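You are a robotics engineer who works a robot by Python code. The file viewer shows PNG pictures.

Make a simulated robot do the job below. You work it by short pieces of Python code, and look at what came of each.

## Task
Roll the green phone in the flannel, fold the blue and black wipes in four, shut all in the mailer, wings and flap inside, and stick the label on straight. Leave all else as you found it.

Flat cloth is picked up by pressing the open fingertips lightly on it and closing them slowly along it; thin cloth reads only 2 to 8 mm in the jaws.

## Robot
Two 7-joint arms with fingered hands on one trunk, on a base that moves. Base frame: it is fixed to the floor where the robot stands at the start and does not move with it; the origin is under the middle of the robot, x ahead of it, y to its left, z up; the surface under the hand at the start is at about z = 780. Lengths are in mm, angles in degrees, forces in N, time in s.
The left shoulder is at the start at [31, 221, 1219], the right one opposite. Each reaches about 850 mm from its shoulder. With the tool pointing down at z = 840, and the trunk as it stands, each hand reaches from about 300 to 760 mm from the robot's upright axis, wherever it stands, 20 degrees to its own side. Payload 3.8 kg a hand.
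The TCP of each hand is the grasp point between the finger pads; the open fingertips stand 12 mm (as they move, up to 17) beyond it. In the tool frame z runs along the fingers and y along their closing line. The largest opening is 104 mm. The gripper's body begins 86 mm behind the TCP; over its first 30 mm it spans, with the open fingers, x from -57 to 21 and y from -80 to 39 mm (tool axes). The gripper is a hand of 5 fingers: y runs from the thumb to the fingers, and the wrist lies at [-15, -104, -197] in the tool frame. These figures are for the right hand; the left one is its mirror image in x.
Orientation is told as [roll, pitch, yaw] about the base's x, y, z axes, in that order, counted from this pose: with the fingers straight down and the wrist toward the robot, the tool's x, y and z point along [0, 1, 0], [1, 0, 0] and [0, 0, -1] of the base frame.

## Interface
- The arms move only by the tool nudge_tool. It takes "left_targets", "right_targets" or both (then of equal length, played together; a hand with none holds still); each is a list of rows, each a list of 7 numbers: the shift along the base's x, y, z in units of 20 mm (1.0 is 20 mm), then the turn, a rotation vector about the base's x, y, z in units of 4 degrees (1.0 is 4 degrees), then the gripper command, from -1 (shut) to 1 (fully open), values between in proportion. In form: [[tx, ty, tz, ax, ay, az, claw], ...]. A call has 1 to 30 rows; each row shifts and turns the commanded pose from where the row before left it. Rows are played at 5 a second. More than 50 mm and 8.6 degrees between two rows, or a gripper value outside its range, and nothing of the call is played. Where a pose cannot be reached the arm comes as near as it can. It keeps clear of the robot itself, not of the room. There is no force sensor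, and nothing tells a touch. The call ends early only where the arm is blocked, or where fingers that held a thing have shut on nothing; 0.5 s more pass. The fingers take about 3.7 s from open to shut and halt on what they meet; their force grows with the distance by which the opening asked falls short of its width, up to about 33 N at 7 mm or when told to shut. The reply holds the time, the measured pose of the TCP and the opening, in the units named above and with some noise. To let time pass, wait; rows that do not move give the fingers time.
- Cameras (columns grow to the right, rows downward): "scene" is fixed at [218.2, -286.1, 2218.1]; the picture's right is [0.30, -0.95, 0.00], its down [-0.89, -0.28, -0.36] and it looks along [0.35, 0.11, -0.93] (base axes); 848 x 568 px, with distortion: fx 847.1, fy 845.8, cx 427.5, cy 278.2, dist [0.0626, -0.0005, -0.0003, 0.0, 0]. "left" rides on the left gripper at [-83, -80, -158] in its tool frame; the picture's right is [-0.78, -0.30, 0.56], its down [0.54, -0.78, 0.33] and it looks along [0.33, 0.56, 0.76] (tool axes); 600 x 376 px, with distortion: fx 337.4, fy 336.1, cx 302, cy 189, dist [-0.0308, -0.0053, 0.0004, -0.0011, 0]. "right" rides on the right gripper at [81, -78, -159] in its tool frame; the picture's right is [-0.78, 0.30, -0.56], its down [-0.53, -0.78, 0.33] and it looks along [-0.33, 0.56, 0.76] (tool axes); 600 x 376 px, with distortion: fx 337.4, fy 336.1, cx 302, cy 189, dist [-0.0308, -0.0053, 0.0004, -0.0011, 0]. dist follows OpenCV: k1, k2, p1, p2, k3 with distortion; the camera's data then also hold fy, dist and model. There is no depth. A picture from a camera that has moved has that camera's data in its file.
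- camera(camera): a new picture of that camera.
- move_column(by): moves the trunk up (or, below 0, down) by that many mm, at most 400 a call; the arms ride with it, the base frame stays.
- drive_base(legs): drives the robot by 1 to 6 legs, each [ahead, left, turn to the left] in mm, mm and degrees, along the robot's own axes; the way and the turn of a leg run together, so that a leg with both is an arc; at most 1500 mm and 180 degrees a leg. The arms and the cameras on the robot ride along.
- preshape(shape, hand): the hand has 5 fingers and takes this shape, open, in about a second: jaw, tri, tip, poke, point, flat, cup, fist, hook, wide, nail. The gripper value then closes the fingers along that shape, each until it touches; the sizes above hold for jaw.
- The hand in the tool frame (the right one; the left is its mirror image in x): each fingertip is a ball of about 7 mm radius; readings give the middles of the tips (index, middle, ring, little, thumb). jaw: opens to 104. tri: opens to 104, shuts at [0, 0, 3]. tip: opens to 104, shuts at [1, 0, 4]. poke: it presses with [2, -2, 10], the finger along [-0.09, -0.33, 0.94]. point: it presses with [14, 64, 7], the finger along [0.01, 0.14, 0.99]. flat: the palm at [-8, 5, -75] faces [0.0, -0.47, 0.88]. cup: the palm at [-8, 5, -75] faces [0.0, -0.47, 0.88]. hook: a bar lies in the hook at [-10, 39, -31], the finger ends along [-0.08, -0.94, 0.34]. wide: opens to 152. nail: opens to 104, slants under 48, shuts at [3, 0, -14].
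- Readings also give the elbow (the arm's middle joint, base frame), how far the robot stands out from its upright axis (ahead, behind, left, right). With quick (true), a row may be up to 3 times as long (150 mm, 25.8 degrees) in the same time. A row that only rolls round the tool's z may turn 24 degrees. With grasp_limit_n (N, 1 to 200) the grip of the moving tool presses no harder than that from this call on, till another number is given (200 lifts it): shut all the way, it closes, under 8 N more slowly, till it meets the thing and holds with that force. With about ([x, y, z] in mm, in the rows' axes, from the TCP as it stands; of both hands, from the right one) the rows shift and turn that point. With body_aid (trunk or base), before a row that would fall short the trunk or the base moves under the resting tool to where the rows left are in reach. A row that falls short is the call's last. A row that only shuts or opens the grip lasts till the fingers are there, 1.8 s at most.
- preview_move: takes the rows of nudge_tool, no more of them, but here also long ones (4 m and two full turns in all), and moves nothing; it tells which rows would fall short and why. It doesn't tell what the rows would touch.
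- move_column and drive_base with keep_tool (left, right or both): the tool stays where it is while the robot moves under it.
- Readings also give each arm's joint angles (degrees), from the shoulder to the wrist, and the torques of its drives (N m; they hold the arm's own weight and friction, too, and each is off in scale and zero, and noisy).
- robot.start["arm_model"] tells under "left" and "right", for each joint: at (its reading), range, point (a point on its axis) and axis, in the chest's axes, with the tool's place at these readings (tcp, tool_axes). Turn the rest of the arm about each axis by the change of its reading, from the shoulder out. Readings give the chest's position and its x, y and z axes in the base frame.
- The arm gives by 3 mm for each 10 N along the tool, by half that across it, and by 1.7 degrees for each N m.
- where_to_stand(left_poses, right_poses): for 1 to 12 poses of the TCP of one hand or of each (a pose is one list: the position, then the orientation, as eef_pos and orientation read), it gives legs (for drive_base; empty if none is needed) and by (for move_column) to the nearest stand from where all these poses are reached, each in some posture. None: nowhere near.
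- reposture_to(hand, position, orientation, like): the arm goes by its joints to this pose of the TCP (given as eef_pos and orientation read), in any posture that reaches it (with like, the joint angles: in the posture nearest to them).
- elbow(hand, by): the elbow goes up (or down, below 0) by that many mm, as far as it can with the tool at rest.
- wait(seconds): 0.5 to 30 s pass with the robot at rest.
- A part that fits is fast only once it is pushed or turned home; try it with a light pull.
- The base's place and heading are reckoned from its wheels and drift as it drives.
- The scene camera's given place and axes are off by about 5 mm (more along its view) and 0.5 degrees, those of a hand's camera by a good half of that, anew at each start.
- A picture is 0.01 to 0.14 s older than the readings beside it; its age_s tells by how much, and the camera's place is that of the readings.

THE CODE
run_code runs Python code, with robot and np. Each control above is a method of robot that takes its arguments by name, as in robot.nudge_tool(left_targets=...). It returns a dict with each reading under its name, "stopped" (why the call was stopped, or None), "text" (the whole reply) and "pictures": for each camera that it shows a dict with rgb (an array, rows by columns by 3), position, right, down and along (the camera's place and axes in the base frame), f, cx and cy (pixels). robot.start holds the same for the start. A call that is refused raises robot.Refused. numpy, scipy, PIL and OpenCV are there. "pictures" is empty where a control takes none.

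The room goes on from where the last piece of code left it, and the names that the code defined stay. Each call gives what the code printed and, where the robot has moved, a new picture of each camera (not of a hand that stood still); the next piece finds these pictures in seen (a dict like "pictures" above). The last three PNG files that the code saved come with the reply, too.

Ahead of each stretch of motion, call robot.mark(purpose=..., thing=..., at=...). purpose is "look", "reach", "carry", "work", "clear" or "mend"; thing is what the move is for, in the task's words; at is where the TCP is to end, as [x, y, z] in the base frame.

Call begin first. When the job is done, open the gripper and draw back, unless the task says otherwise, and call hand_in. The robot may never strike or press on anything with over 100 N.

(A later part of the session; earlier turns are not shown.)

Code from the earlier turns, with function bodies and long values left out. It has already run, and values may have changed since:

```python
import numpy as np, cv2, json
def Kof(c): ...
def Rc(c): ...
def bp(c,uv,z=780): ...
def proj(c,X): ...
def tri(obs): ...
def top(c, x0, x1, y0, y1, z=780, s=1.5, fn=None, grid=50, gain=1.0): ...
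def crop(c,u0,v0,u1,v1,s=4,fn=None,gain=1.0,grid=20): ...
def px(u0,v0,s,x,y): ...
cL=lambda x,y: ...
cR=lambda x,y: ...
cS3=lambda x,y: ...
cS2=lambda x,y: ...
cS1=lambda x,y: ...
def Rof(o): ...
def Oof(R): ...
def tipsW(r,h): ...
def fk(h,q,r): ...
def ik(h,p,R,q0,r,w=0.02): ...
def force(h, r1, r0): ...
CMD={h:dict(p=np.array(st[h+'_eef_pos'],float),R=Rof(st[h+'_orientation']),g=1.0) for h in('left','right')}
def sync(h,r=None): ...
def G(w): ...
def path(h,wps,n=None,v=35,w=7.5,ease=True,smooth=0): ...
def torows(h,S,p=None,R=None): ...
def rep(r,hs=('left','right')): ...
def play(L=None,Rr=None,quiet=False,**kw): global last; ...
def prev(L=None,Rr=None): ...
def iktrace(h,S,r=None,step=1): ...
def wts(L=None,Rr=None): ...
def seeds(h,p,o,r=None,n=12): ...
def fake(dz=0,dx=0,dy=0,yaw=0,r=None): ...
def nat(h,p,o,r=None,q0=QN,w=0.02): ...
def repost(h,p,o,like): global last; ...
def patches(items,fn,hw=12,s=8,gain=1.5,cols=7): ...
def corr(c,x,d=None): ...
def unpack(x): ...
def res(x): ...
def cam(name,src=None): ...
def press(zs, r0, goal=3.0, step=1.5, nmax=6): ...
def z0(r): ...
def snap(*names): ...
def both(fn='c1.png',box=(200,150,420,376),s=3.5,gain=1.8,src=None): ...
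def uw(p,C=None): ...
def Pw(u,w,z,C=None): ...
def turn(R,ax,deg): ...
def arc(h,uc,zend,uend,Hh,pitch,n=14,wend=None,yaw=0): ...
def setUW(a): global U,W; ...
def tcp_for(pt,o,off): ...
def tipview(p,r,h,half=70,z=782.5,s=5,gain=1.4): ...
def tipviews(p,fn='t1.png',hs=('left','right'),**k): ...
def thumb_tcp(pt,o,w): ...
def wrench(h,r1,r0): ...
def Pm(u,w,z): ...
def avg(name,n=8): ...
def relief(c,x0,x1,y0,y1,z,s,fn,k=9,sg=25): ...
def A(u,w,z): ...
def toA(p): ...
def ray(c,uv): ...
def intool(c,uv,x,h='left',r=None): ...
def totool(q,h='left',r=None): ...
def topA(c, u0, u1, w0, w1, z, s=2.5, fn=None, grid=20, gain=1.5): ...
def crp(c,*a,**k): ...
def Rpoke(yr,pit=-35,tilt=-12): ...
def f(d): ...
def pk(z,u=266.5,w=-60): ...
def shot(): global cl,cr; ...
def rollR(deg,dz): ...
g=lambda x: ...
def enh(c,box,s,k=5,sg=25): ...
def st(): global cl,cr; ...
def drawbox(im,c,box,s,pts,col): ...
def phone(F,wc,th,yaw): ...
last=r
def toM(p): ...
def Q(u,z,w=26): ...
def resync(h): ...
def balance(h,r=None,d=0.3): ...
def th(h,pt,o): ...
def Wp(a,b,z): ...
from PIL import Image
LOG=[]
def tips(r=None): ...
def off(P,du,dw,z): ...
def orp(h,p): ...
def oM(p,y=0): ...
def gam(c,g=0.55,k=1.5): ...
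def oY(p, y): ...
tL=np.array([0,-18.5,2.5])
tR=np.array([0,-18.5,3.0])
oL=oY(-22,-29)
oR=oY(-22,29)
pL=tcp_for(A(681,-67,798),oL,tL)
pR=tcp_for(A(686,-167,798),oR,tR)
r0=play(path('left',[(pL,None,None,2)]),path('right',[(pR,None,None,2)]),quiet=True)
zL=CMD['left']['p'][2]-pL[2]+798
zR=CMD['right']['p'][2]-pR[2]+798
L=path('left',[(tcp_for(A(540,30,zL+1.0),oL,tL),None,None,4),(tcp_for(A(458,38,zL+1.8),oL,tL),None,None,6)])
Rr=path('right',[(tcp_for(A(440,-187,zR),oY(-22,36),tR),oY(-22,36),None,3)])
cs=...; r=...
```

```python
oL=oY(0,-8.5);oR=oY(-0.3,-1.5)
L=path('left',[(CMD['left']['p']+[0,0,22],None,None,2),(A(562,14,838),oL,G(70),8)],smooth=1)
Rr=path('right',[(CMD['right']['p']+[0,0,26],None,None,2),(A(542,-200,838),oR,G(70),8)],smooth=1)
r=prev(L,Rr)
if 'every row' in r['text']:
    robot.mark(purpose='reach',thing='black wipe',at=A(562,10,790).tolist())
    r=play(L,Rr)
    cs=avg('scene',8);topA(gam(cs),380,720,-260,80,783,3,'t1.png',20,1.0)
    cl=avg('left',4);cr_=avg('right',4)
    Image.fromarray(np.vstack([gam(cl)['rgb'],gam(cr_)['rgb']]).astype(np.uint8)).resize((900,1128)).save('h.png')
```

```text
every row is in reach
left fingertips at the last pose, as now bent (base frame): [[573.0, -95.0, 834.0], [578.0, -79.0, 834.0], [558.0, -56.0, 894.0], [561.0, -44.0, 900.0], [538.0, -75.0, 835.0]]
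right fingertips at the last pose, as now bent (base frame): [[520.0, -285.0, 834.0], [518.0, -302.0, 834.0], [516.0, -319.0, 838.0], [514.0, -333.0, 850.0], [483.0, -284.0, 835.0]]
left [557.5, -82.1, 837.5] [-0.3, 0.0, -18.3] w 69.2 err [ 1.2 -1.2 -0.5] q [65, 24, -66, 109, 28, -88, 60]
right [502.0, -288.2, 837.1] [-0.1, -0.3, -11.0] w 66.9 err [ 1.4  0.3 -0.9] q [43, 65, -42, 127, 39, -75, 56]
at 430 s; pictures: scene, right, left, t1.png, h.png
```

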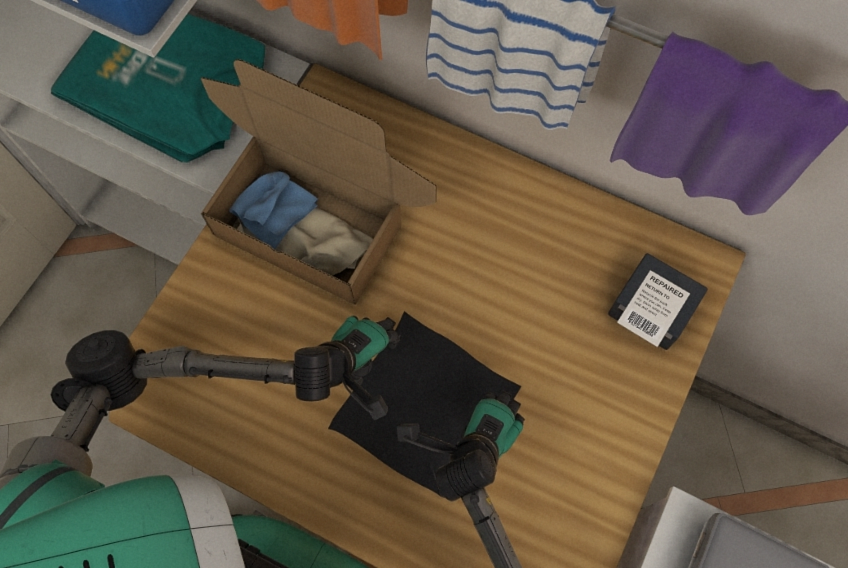

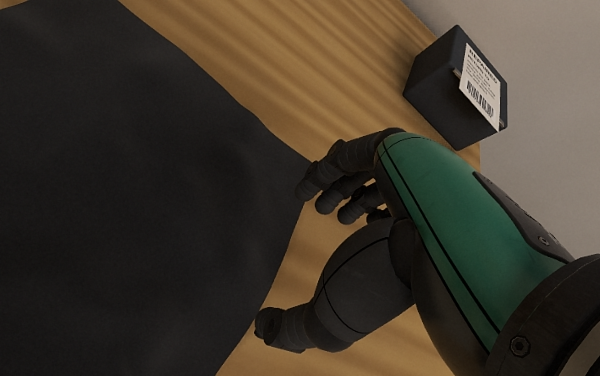

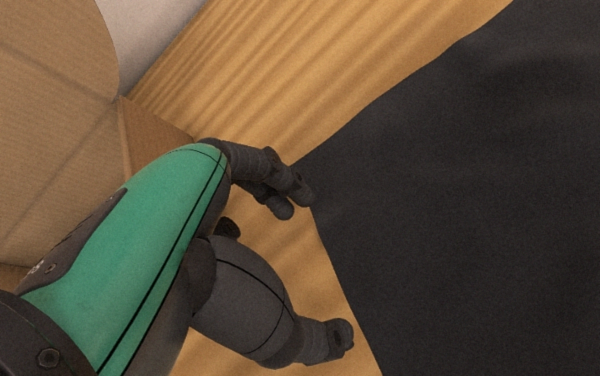

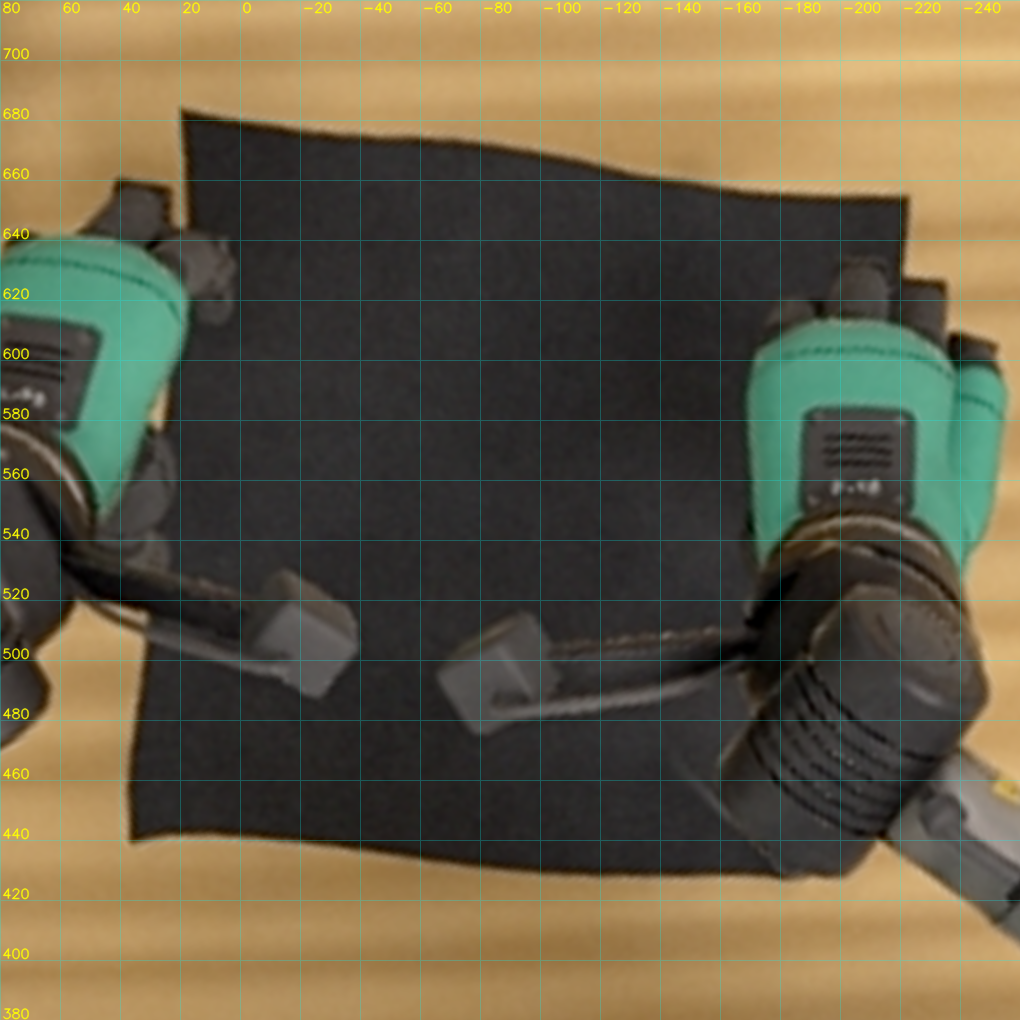

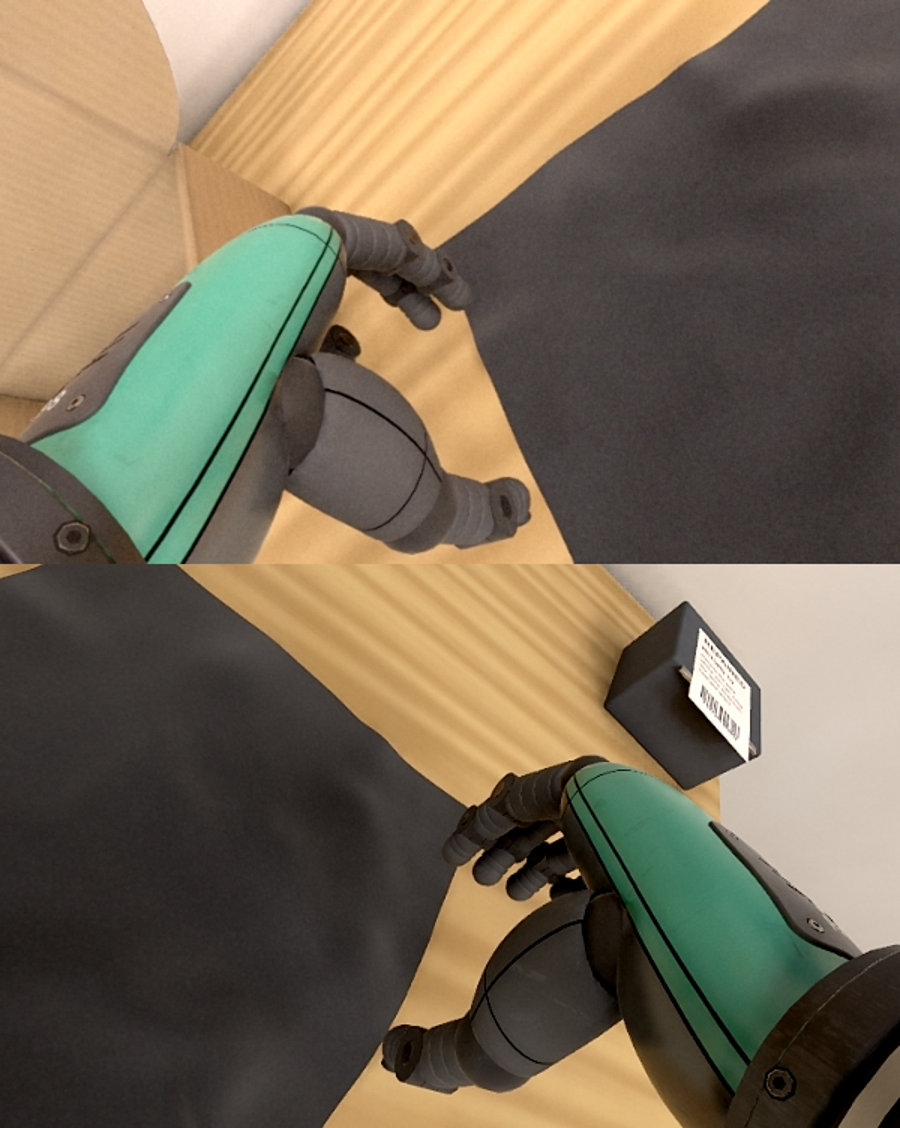

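```python
cs=avg('scene',24)
d=dict(cs);d['rgb']=np.clip((cs['rgb']-15)*3.6,0,255)
topA(d,390,560,-260,-90,783,6,'t1.png',20,1.0)
d=dict(cr_);d['rgb']=np.clip((avg('right',12)['rgb']-12)*4,0,255)
topA(d,440,700,-260,0,783,4,'t2.png',20,1.0)
```

```text
at 430 s; pictures: t1.png, t2.png
```

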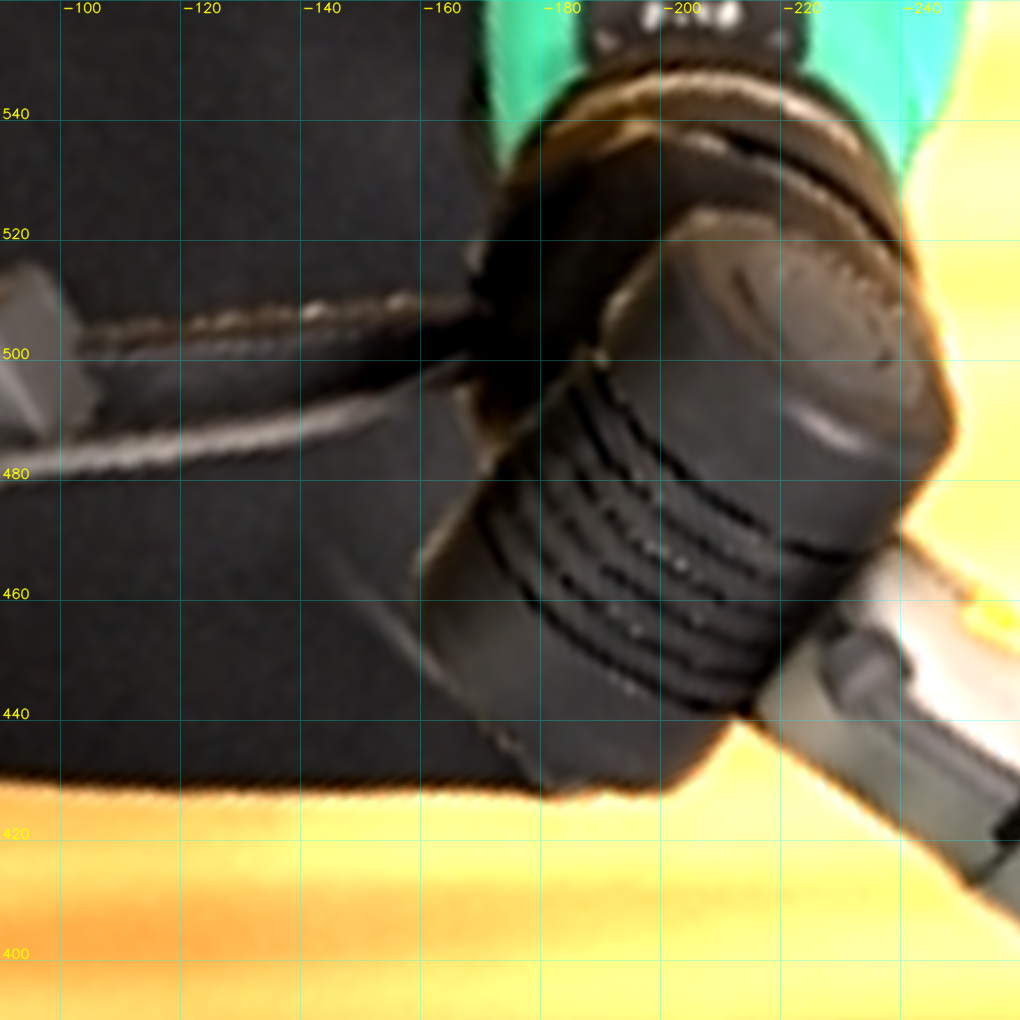

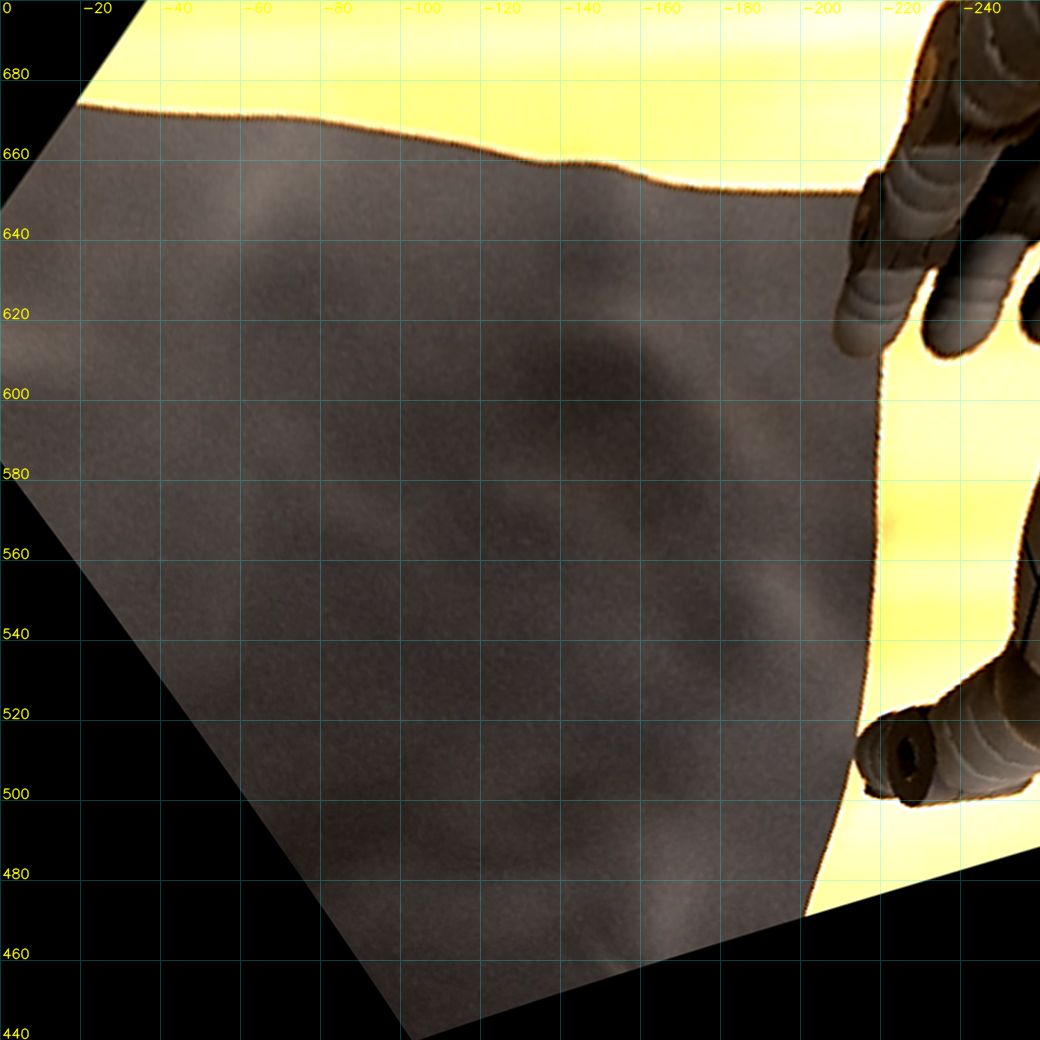

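```python
Rr=path('right',[(A(490,-250,838),oY(-4,22),G(50),4)])
r=prev(None,Rr)
if 'every row' in r['text']:
    robot.mark(purpose='look',thing='black wipe',at=Rr[-1][0].tolist())
    r=play(None,Rr)
    cs=avg('scene',16);d=dict(cs);d['rgb']=np.clip((cs['rgb']-15)*3.0,0,255)
    topA(d,390,560,-260,-90,783,6,'t1.png',20,1.0)
    cr_=avg('right',12);d=dict(cr_);d['rgb']=np.clip((cr_['rgb']-12)*3.2,0,255)
    crp(d,0,140,300,376,3.5,'b.png',1)
```

```text
every row is in reach
right fingertips at the last pose, as now bent (base frame): [[481.0, -314.0, 837.0], [486.0, -330.0, 837.0], [489.0, -347.0, 841.0], [493.0, -361.0, 854.0], [400.0, -337.0, 832.0]]
right [442.0, -328.7, 837.0] [0.1, -4.3, 12.5] w 47.8 err [ 1.1  0.3 -1. ] q [32, 97, -41, 133, 59, -34, 34]
at 431 s; pictures: scene, right, t1.png, b.png
```

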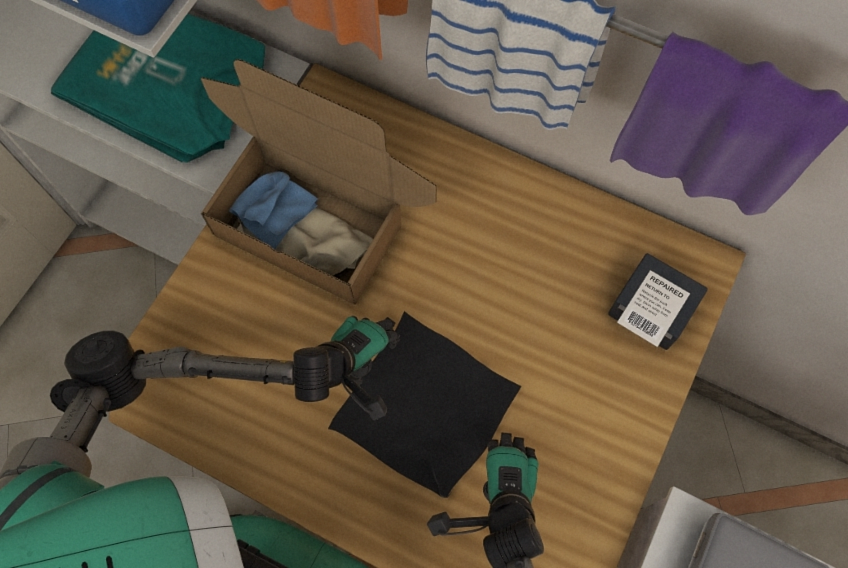

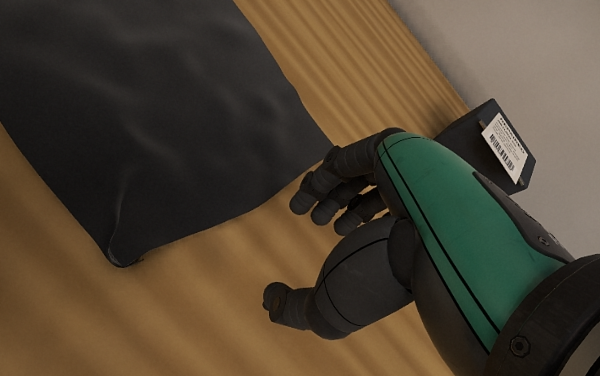

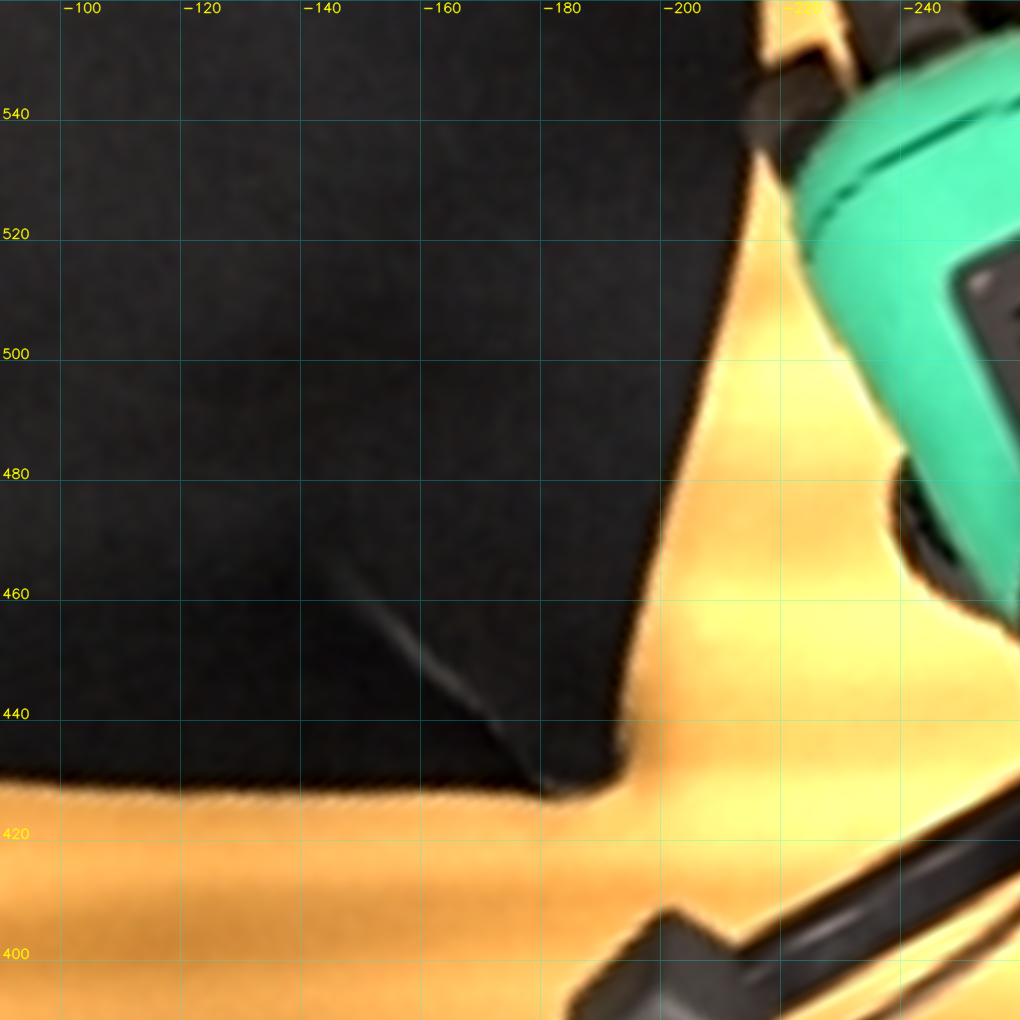

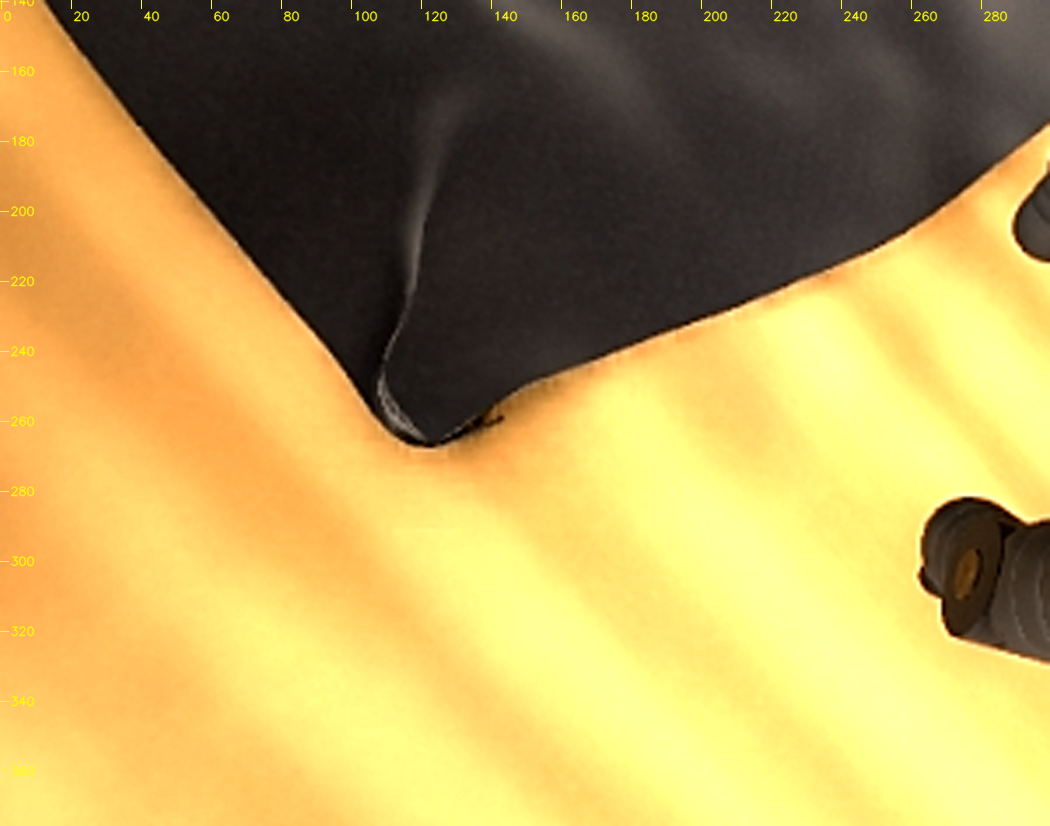

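```python
oL=oY(0,-7.5);oR2=oY(-20,32)
tR=np.array(last['right_fingertips'][4]);pR=tcp_for(A(452,-187,801),oR2,tR);pL=A(561,7,799)
L=path('left',[(pL+[0,0,10],oL,None,3),(pL,None,None,2)]);Rr=path('right',[(pR+[0,0,16],oR2,None,3),(pR,None,None,2)])
r=prev(L,Rr)
if 'every row' in r['text']:
    robot.mark(purpose='mend',thing='black wipe',at=(pR-[0,0,12]).tolist())
    r0=play(L,Rr);r0['left_z0']=pL[2];r0['right_z0']=pR[2];r0L=r0
    r=press({'left':791,'right':pR[2]-11},r0,goal=3.0,step=1.3,nmax=4);tips()
    r=play(None,path('right',[(CMD['right']['p']+A(0,-20,0),None,None,4)]))
    cr_=avg('right',8);d=dict(cr_);d['rgb']=np.clip((cr_['rgb']-12)*3.2,0,255)
    crp(d,100,140,400,376,3.5,'b.png',1)
    cl=avg('left',8);d=dict(cl);d['rgb']=np.clip((cl['rgb']-12)*2.2,0,255)
    crp(d,260,0,600,376,2.5,'a.png',1)
```

```text
every row is in reach
left fingertips at the last pose, as now bent (base frame): [[592.0, -108.0, 795.0], [598.0, -93.0, 795.0], [556.0, -62.0, 855.0], [558.0, -50.0, 861.0], [515.0, -76.0, 796.0]]
right fingertips at the last pose, as now bent (base frame): [[466.0, -232.0, 821.0], [473.0, -248.0, 821.0], [479.0, -264.0, 826.0], [483.0, -278.0, 838.0], [415.0, -260.0, 801.0]]
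left [554.7, -88.3, 798.2] [0.0, 0.1, -17.1] w 69.3 err [ 0.5 -0.7 -0.8] q [63, 23, -70, 106, 24, -85, 63]
right [439.2, -249.1, 814.0] [-0.1, -20.0, 22.4] w 49.4 err [ 0.6  1.1 -0.4] q [33, 92, -56, 138, 8, -21, 67]
left 791 e 1.2 F [-0.4  0.4  2.7]
right 803.4127204151905 e 0.2 F [1.2 0.1 0.9]
left 789.7 e 2.2 F [-0.4  0.7  5.3]
right 802.1127204151906 e 1.0 F [-4.1 -2.4  6.4]
left w69.5 z791.1 o[0.0, -0.1, -17.1] i[40.1  4.2] m[42.5  2.4] t[-41.7   3.2] zW i787.0 m788.8 t787.8
right w49.2 z802.7 o[-0.2, -20.0, 22.5] i[31.9  4.4] m[31.9  3.9] t[-32.5   3.2] zW i809.5 m810.0 t788.6
right [435.9, -268.0, 803.1] [-0.2, -20.0, 22.5] w 49.4 err [0.7 1.9 1. ] q [33, 94, -58, 136, 1, -16, 73]
at 435 s; pictures: scene, right, left, b.png, a.png
```

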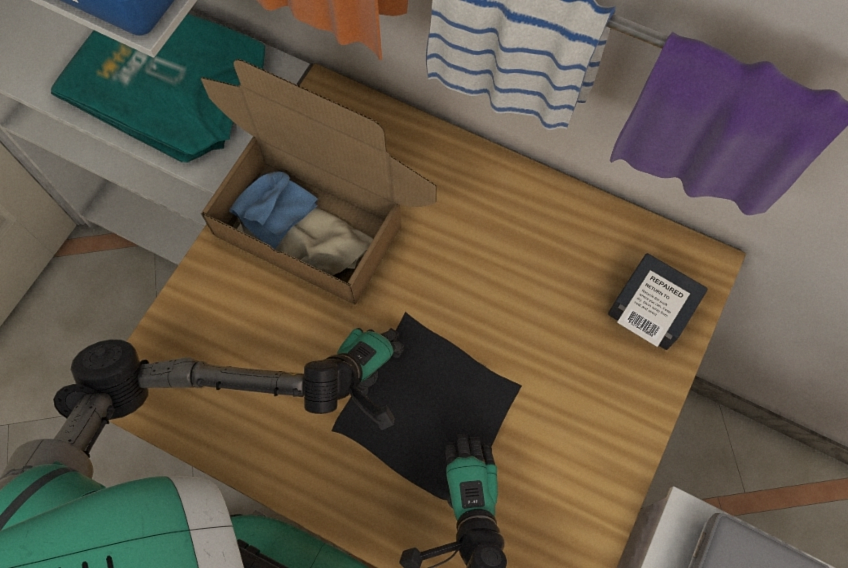

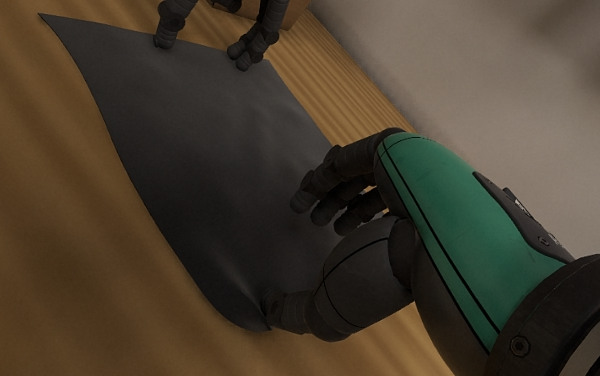

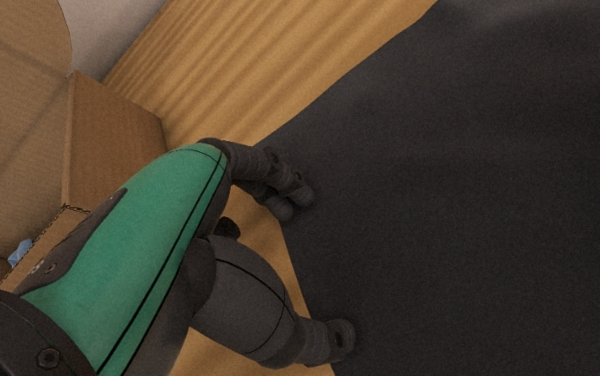

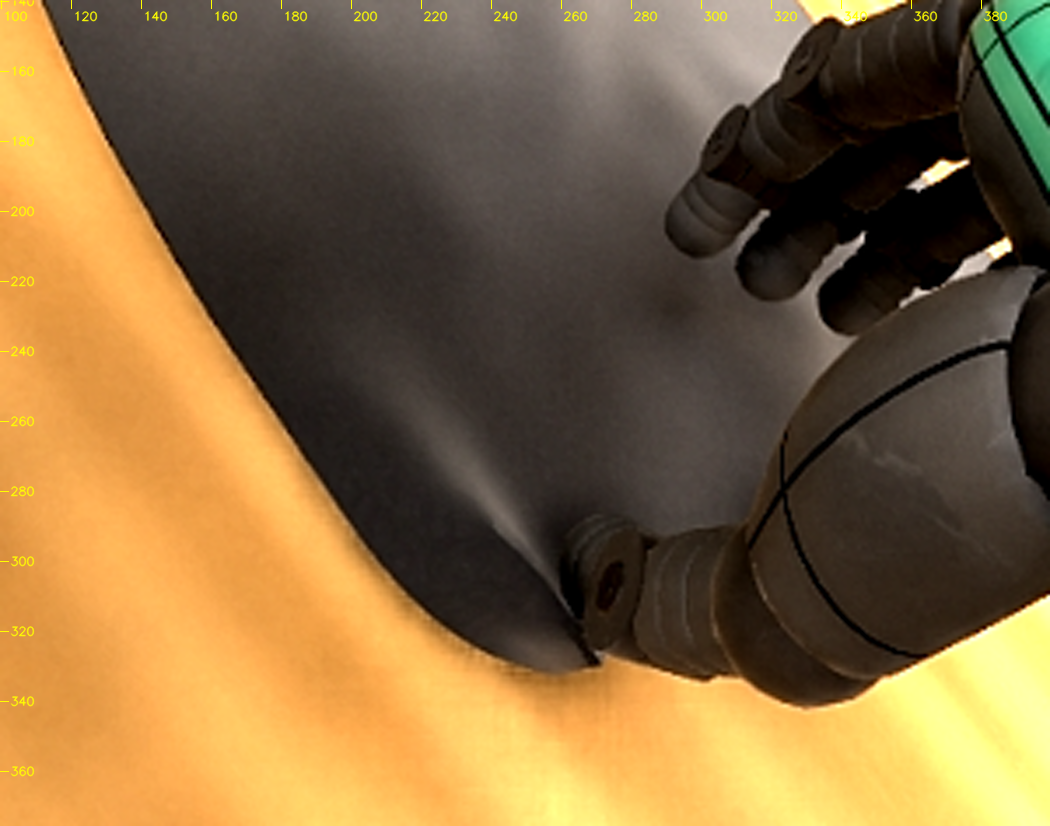

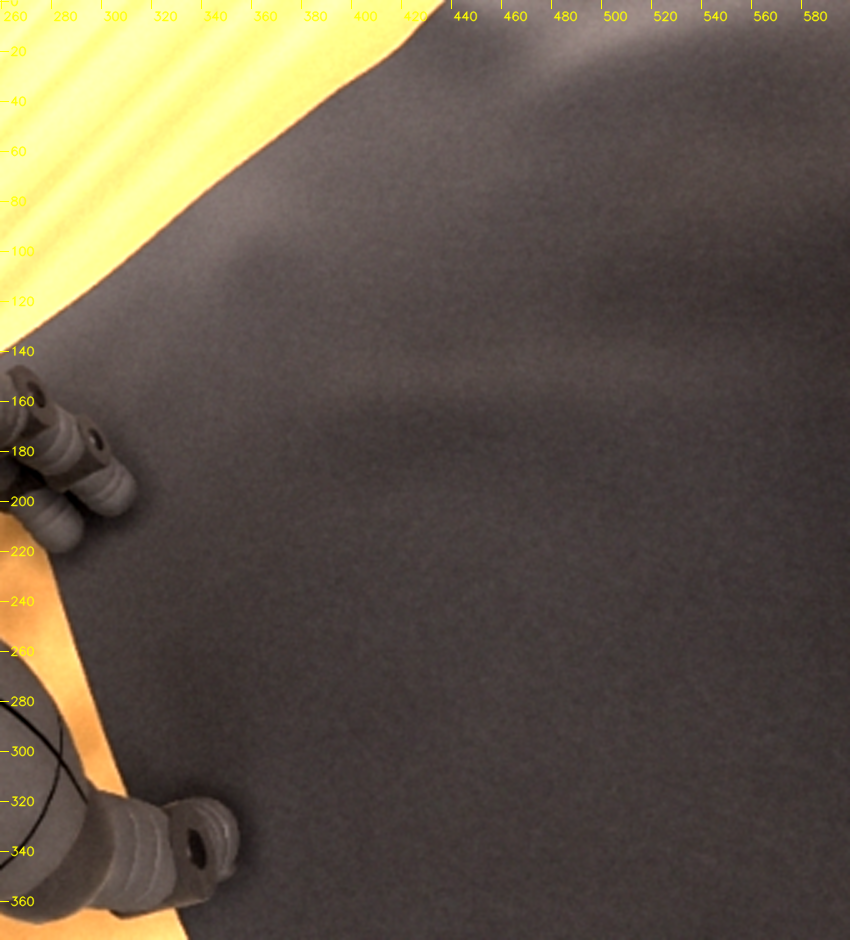

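```python
Rr=path('right',[(CMD['right']['p']+[0,0,22],None,None,2),(A(535,-222,832),oY(-5,22),G(70),5)],smooth=1)
robot.mark(purpose='reach',thing='black wipe',at=A(535,-198,790).tolist())
r=play(None,Rr)
cs=avg('scene',12);topA(gam(cs),380,720,-260,80,783,3,'t1.png',20,1.0)
cr_=avg('right',8);d=dict(cr_);d['rgb']=np.clip((cr_['rgb']-12)*3.2,0,255)
crp(d,0,100,340,376,3,'b.png',1)
```

```text
right [490.7, -308.2, 832.3] [0.1, -5.0, 12.1] w 68.3 err [0.8 0.8 0.3] q [34, 79, -36, 126, 55, -47, 29]
at 437 s; pictures: scene, right, t1.png, b.png
```

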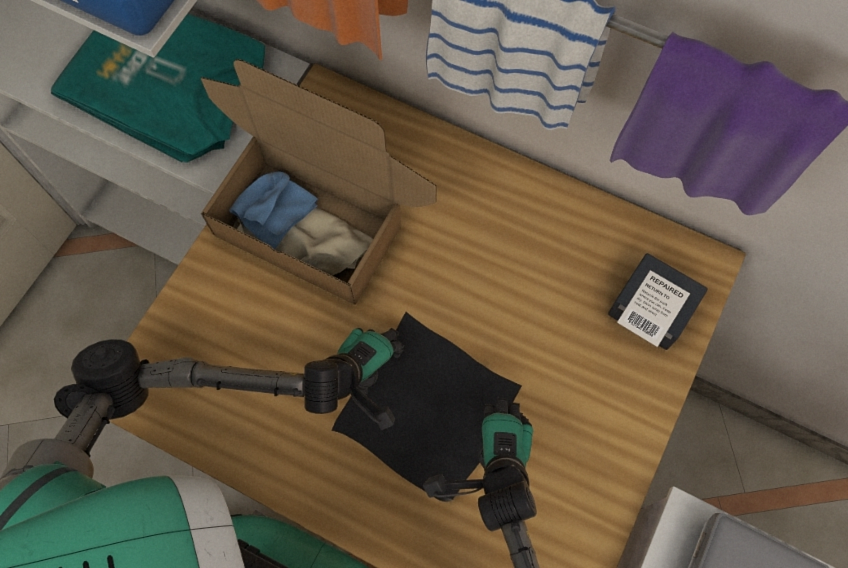

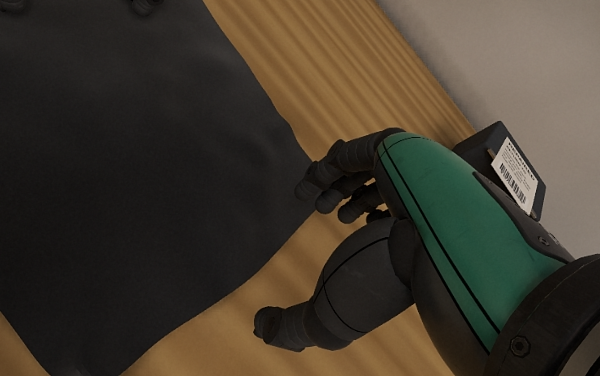

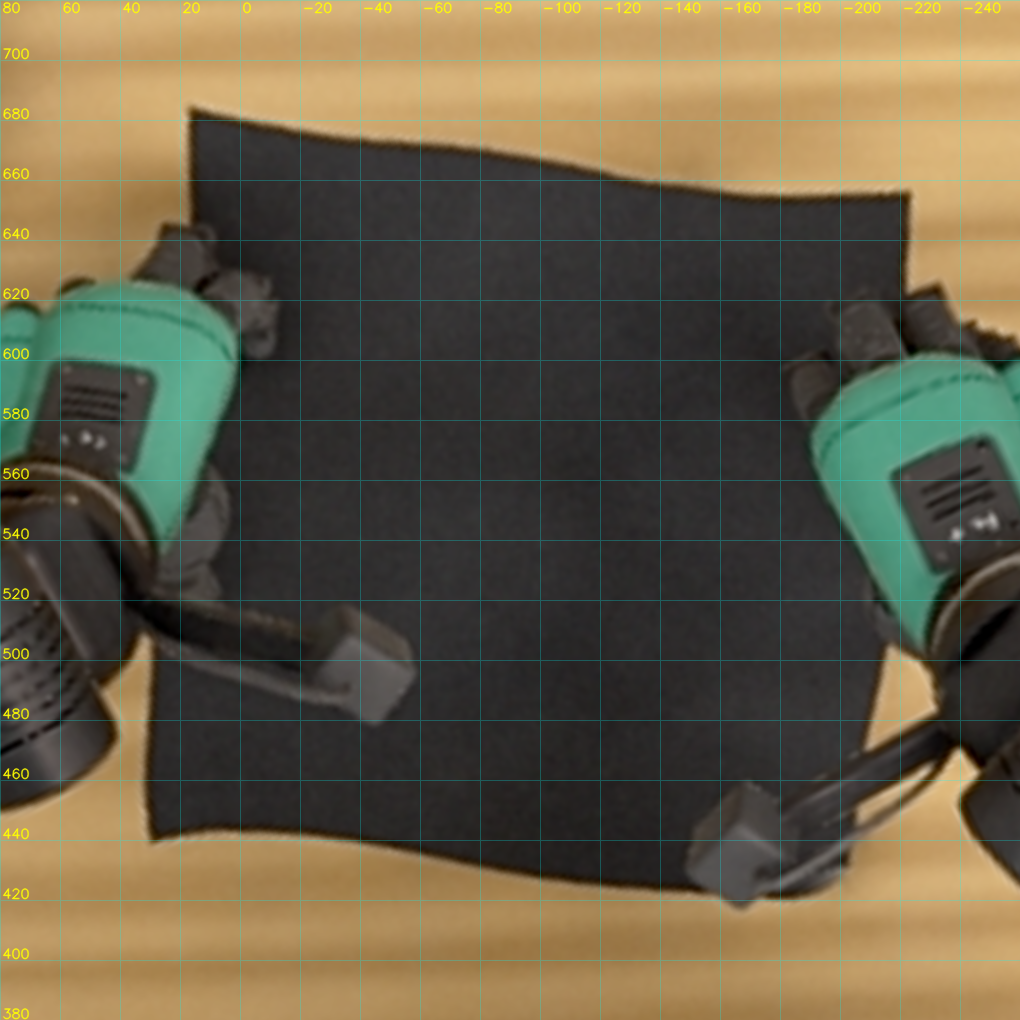

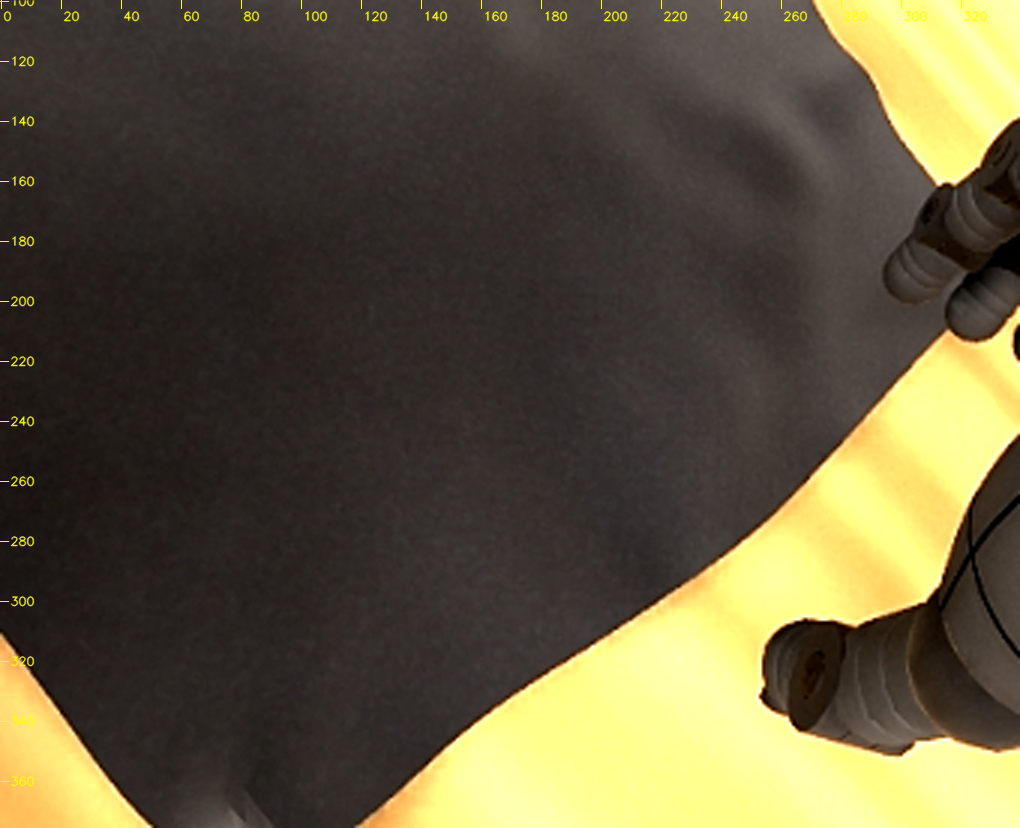

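```python
oR=oY(-0.3,-2);pR=A(537,-201,799)
r0=play(None,path('right',[(pR+[0,0,9],oR,None,4),(pR,None,None,2)]));r0['right_z0']=799
r=press({'right':791.5},r0,goal=4.5,step=1.3,nmax=4);tips()
print(force('left',r,r0L).round(1),CMD['left']['p'],CMD['right']['p'])
robot.mark(purpose='work',thing='black wipe',at=CMD['left']['p'].tolist())
r=play(path('left',[([*CMD['left']['p'][:2],789.3],None,None,1),(None,None,G(52),5),(None,None,None,1)]),path('right',[(None,None,None,1),(None,None,G(52),5),(None,None,None,1)]));LOG.append(r)
tips()
def dark(c,k=3.0): d=dict(c);d['rgb']=np.clip((c['rgb']-12)*k,0,255);return d
cs=avg('scene',8);topA(gam(cs),380,720,-260,80,783,3,'t1.png',20,1.0)
cl=avg('left',6);cr_=avg('right',6)
crp(dark(cl,2.2),240,60,600,376,2.6,'a.png',1);crp(dark(cr_,3),0,60,360,376,2.6,'b.png',1)
```

```text
right [496.7, -288.0, 798.7] [0.0, -0.4, -11.8] w 68.3 err [ 1.2  0.6 -0.3] q [35, 63, -40, 126, 32, -73, 56]
right 791.5 e 0.5 F [ 1.4  0.3 -0.6]
right 790.2 e 1.4 F [-2.  -0.5  4.4]
right 788.9000000000001 e 2.7 F [-1.3 -1.6  4.9]
left w70.8 z791.3 o[0.0, -0.2, -17.1] i[42.  4.] m[41.9  3.4] t[-43.3   2.5] zW i787.4 m788.0 t788.6
right w68.4 z791.3 o[0.0, -0.5, -11.6] i[40.7  4.3] m[42.3  3.6] t[-42.7   3. ] zW i787.4 m788.1 t787.9
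[-0.4 -0.2  5.8] [554.15907182 -87.62261765 789.7       ] [ 495.45639761 -288.60519411  788.9       ]
left [555.3, -88.4, 790.5] [-0.1, -0.1, -17.0] w 30.8 err [ 1.1 -0.8  1.2] q [62, 23, -70, 105, 23, -84, 63]
right [497.1, -287.3, 790.9] [0.0, -0.6, -11.6] w 34.6 err [1.6 1.3 2. ] q [35, 62, -41, 126, 31, -71, 56]
left w30.8 z790.5 o[-0.1, -0.1, -17.0] i[21.   2.9] m[22.6  2.8] t[-17.5   1.9] zW i787.7 m787.7 t788.6
right w34.6 z790.9 o[0.0, -0.6, -11.6] i[21.9  3.5] m[23.9  2.8] t[-19.    2.2] zW i787.6 m788.4 t788.5
at 444 s; pictures: scene, right, left, t1.png, a.png, b.png
```

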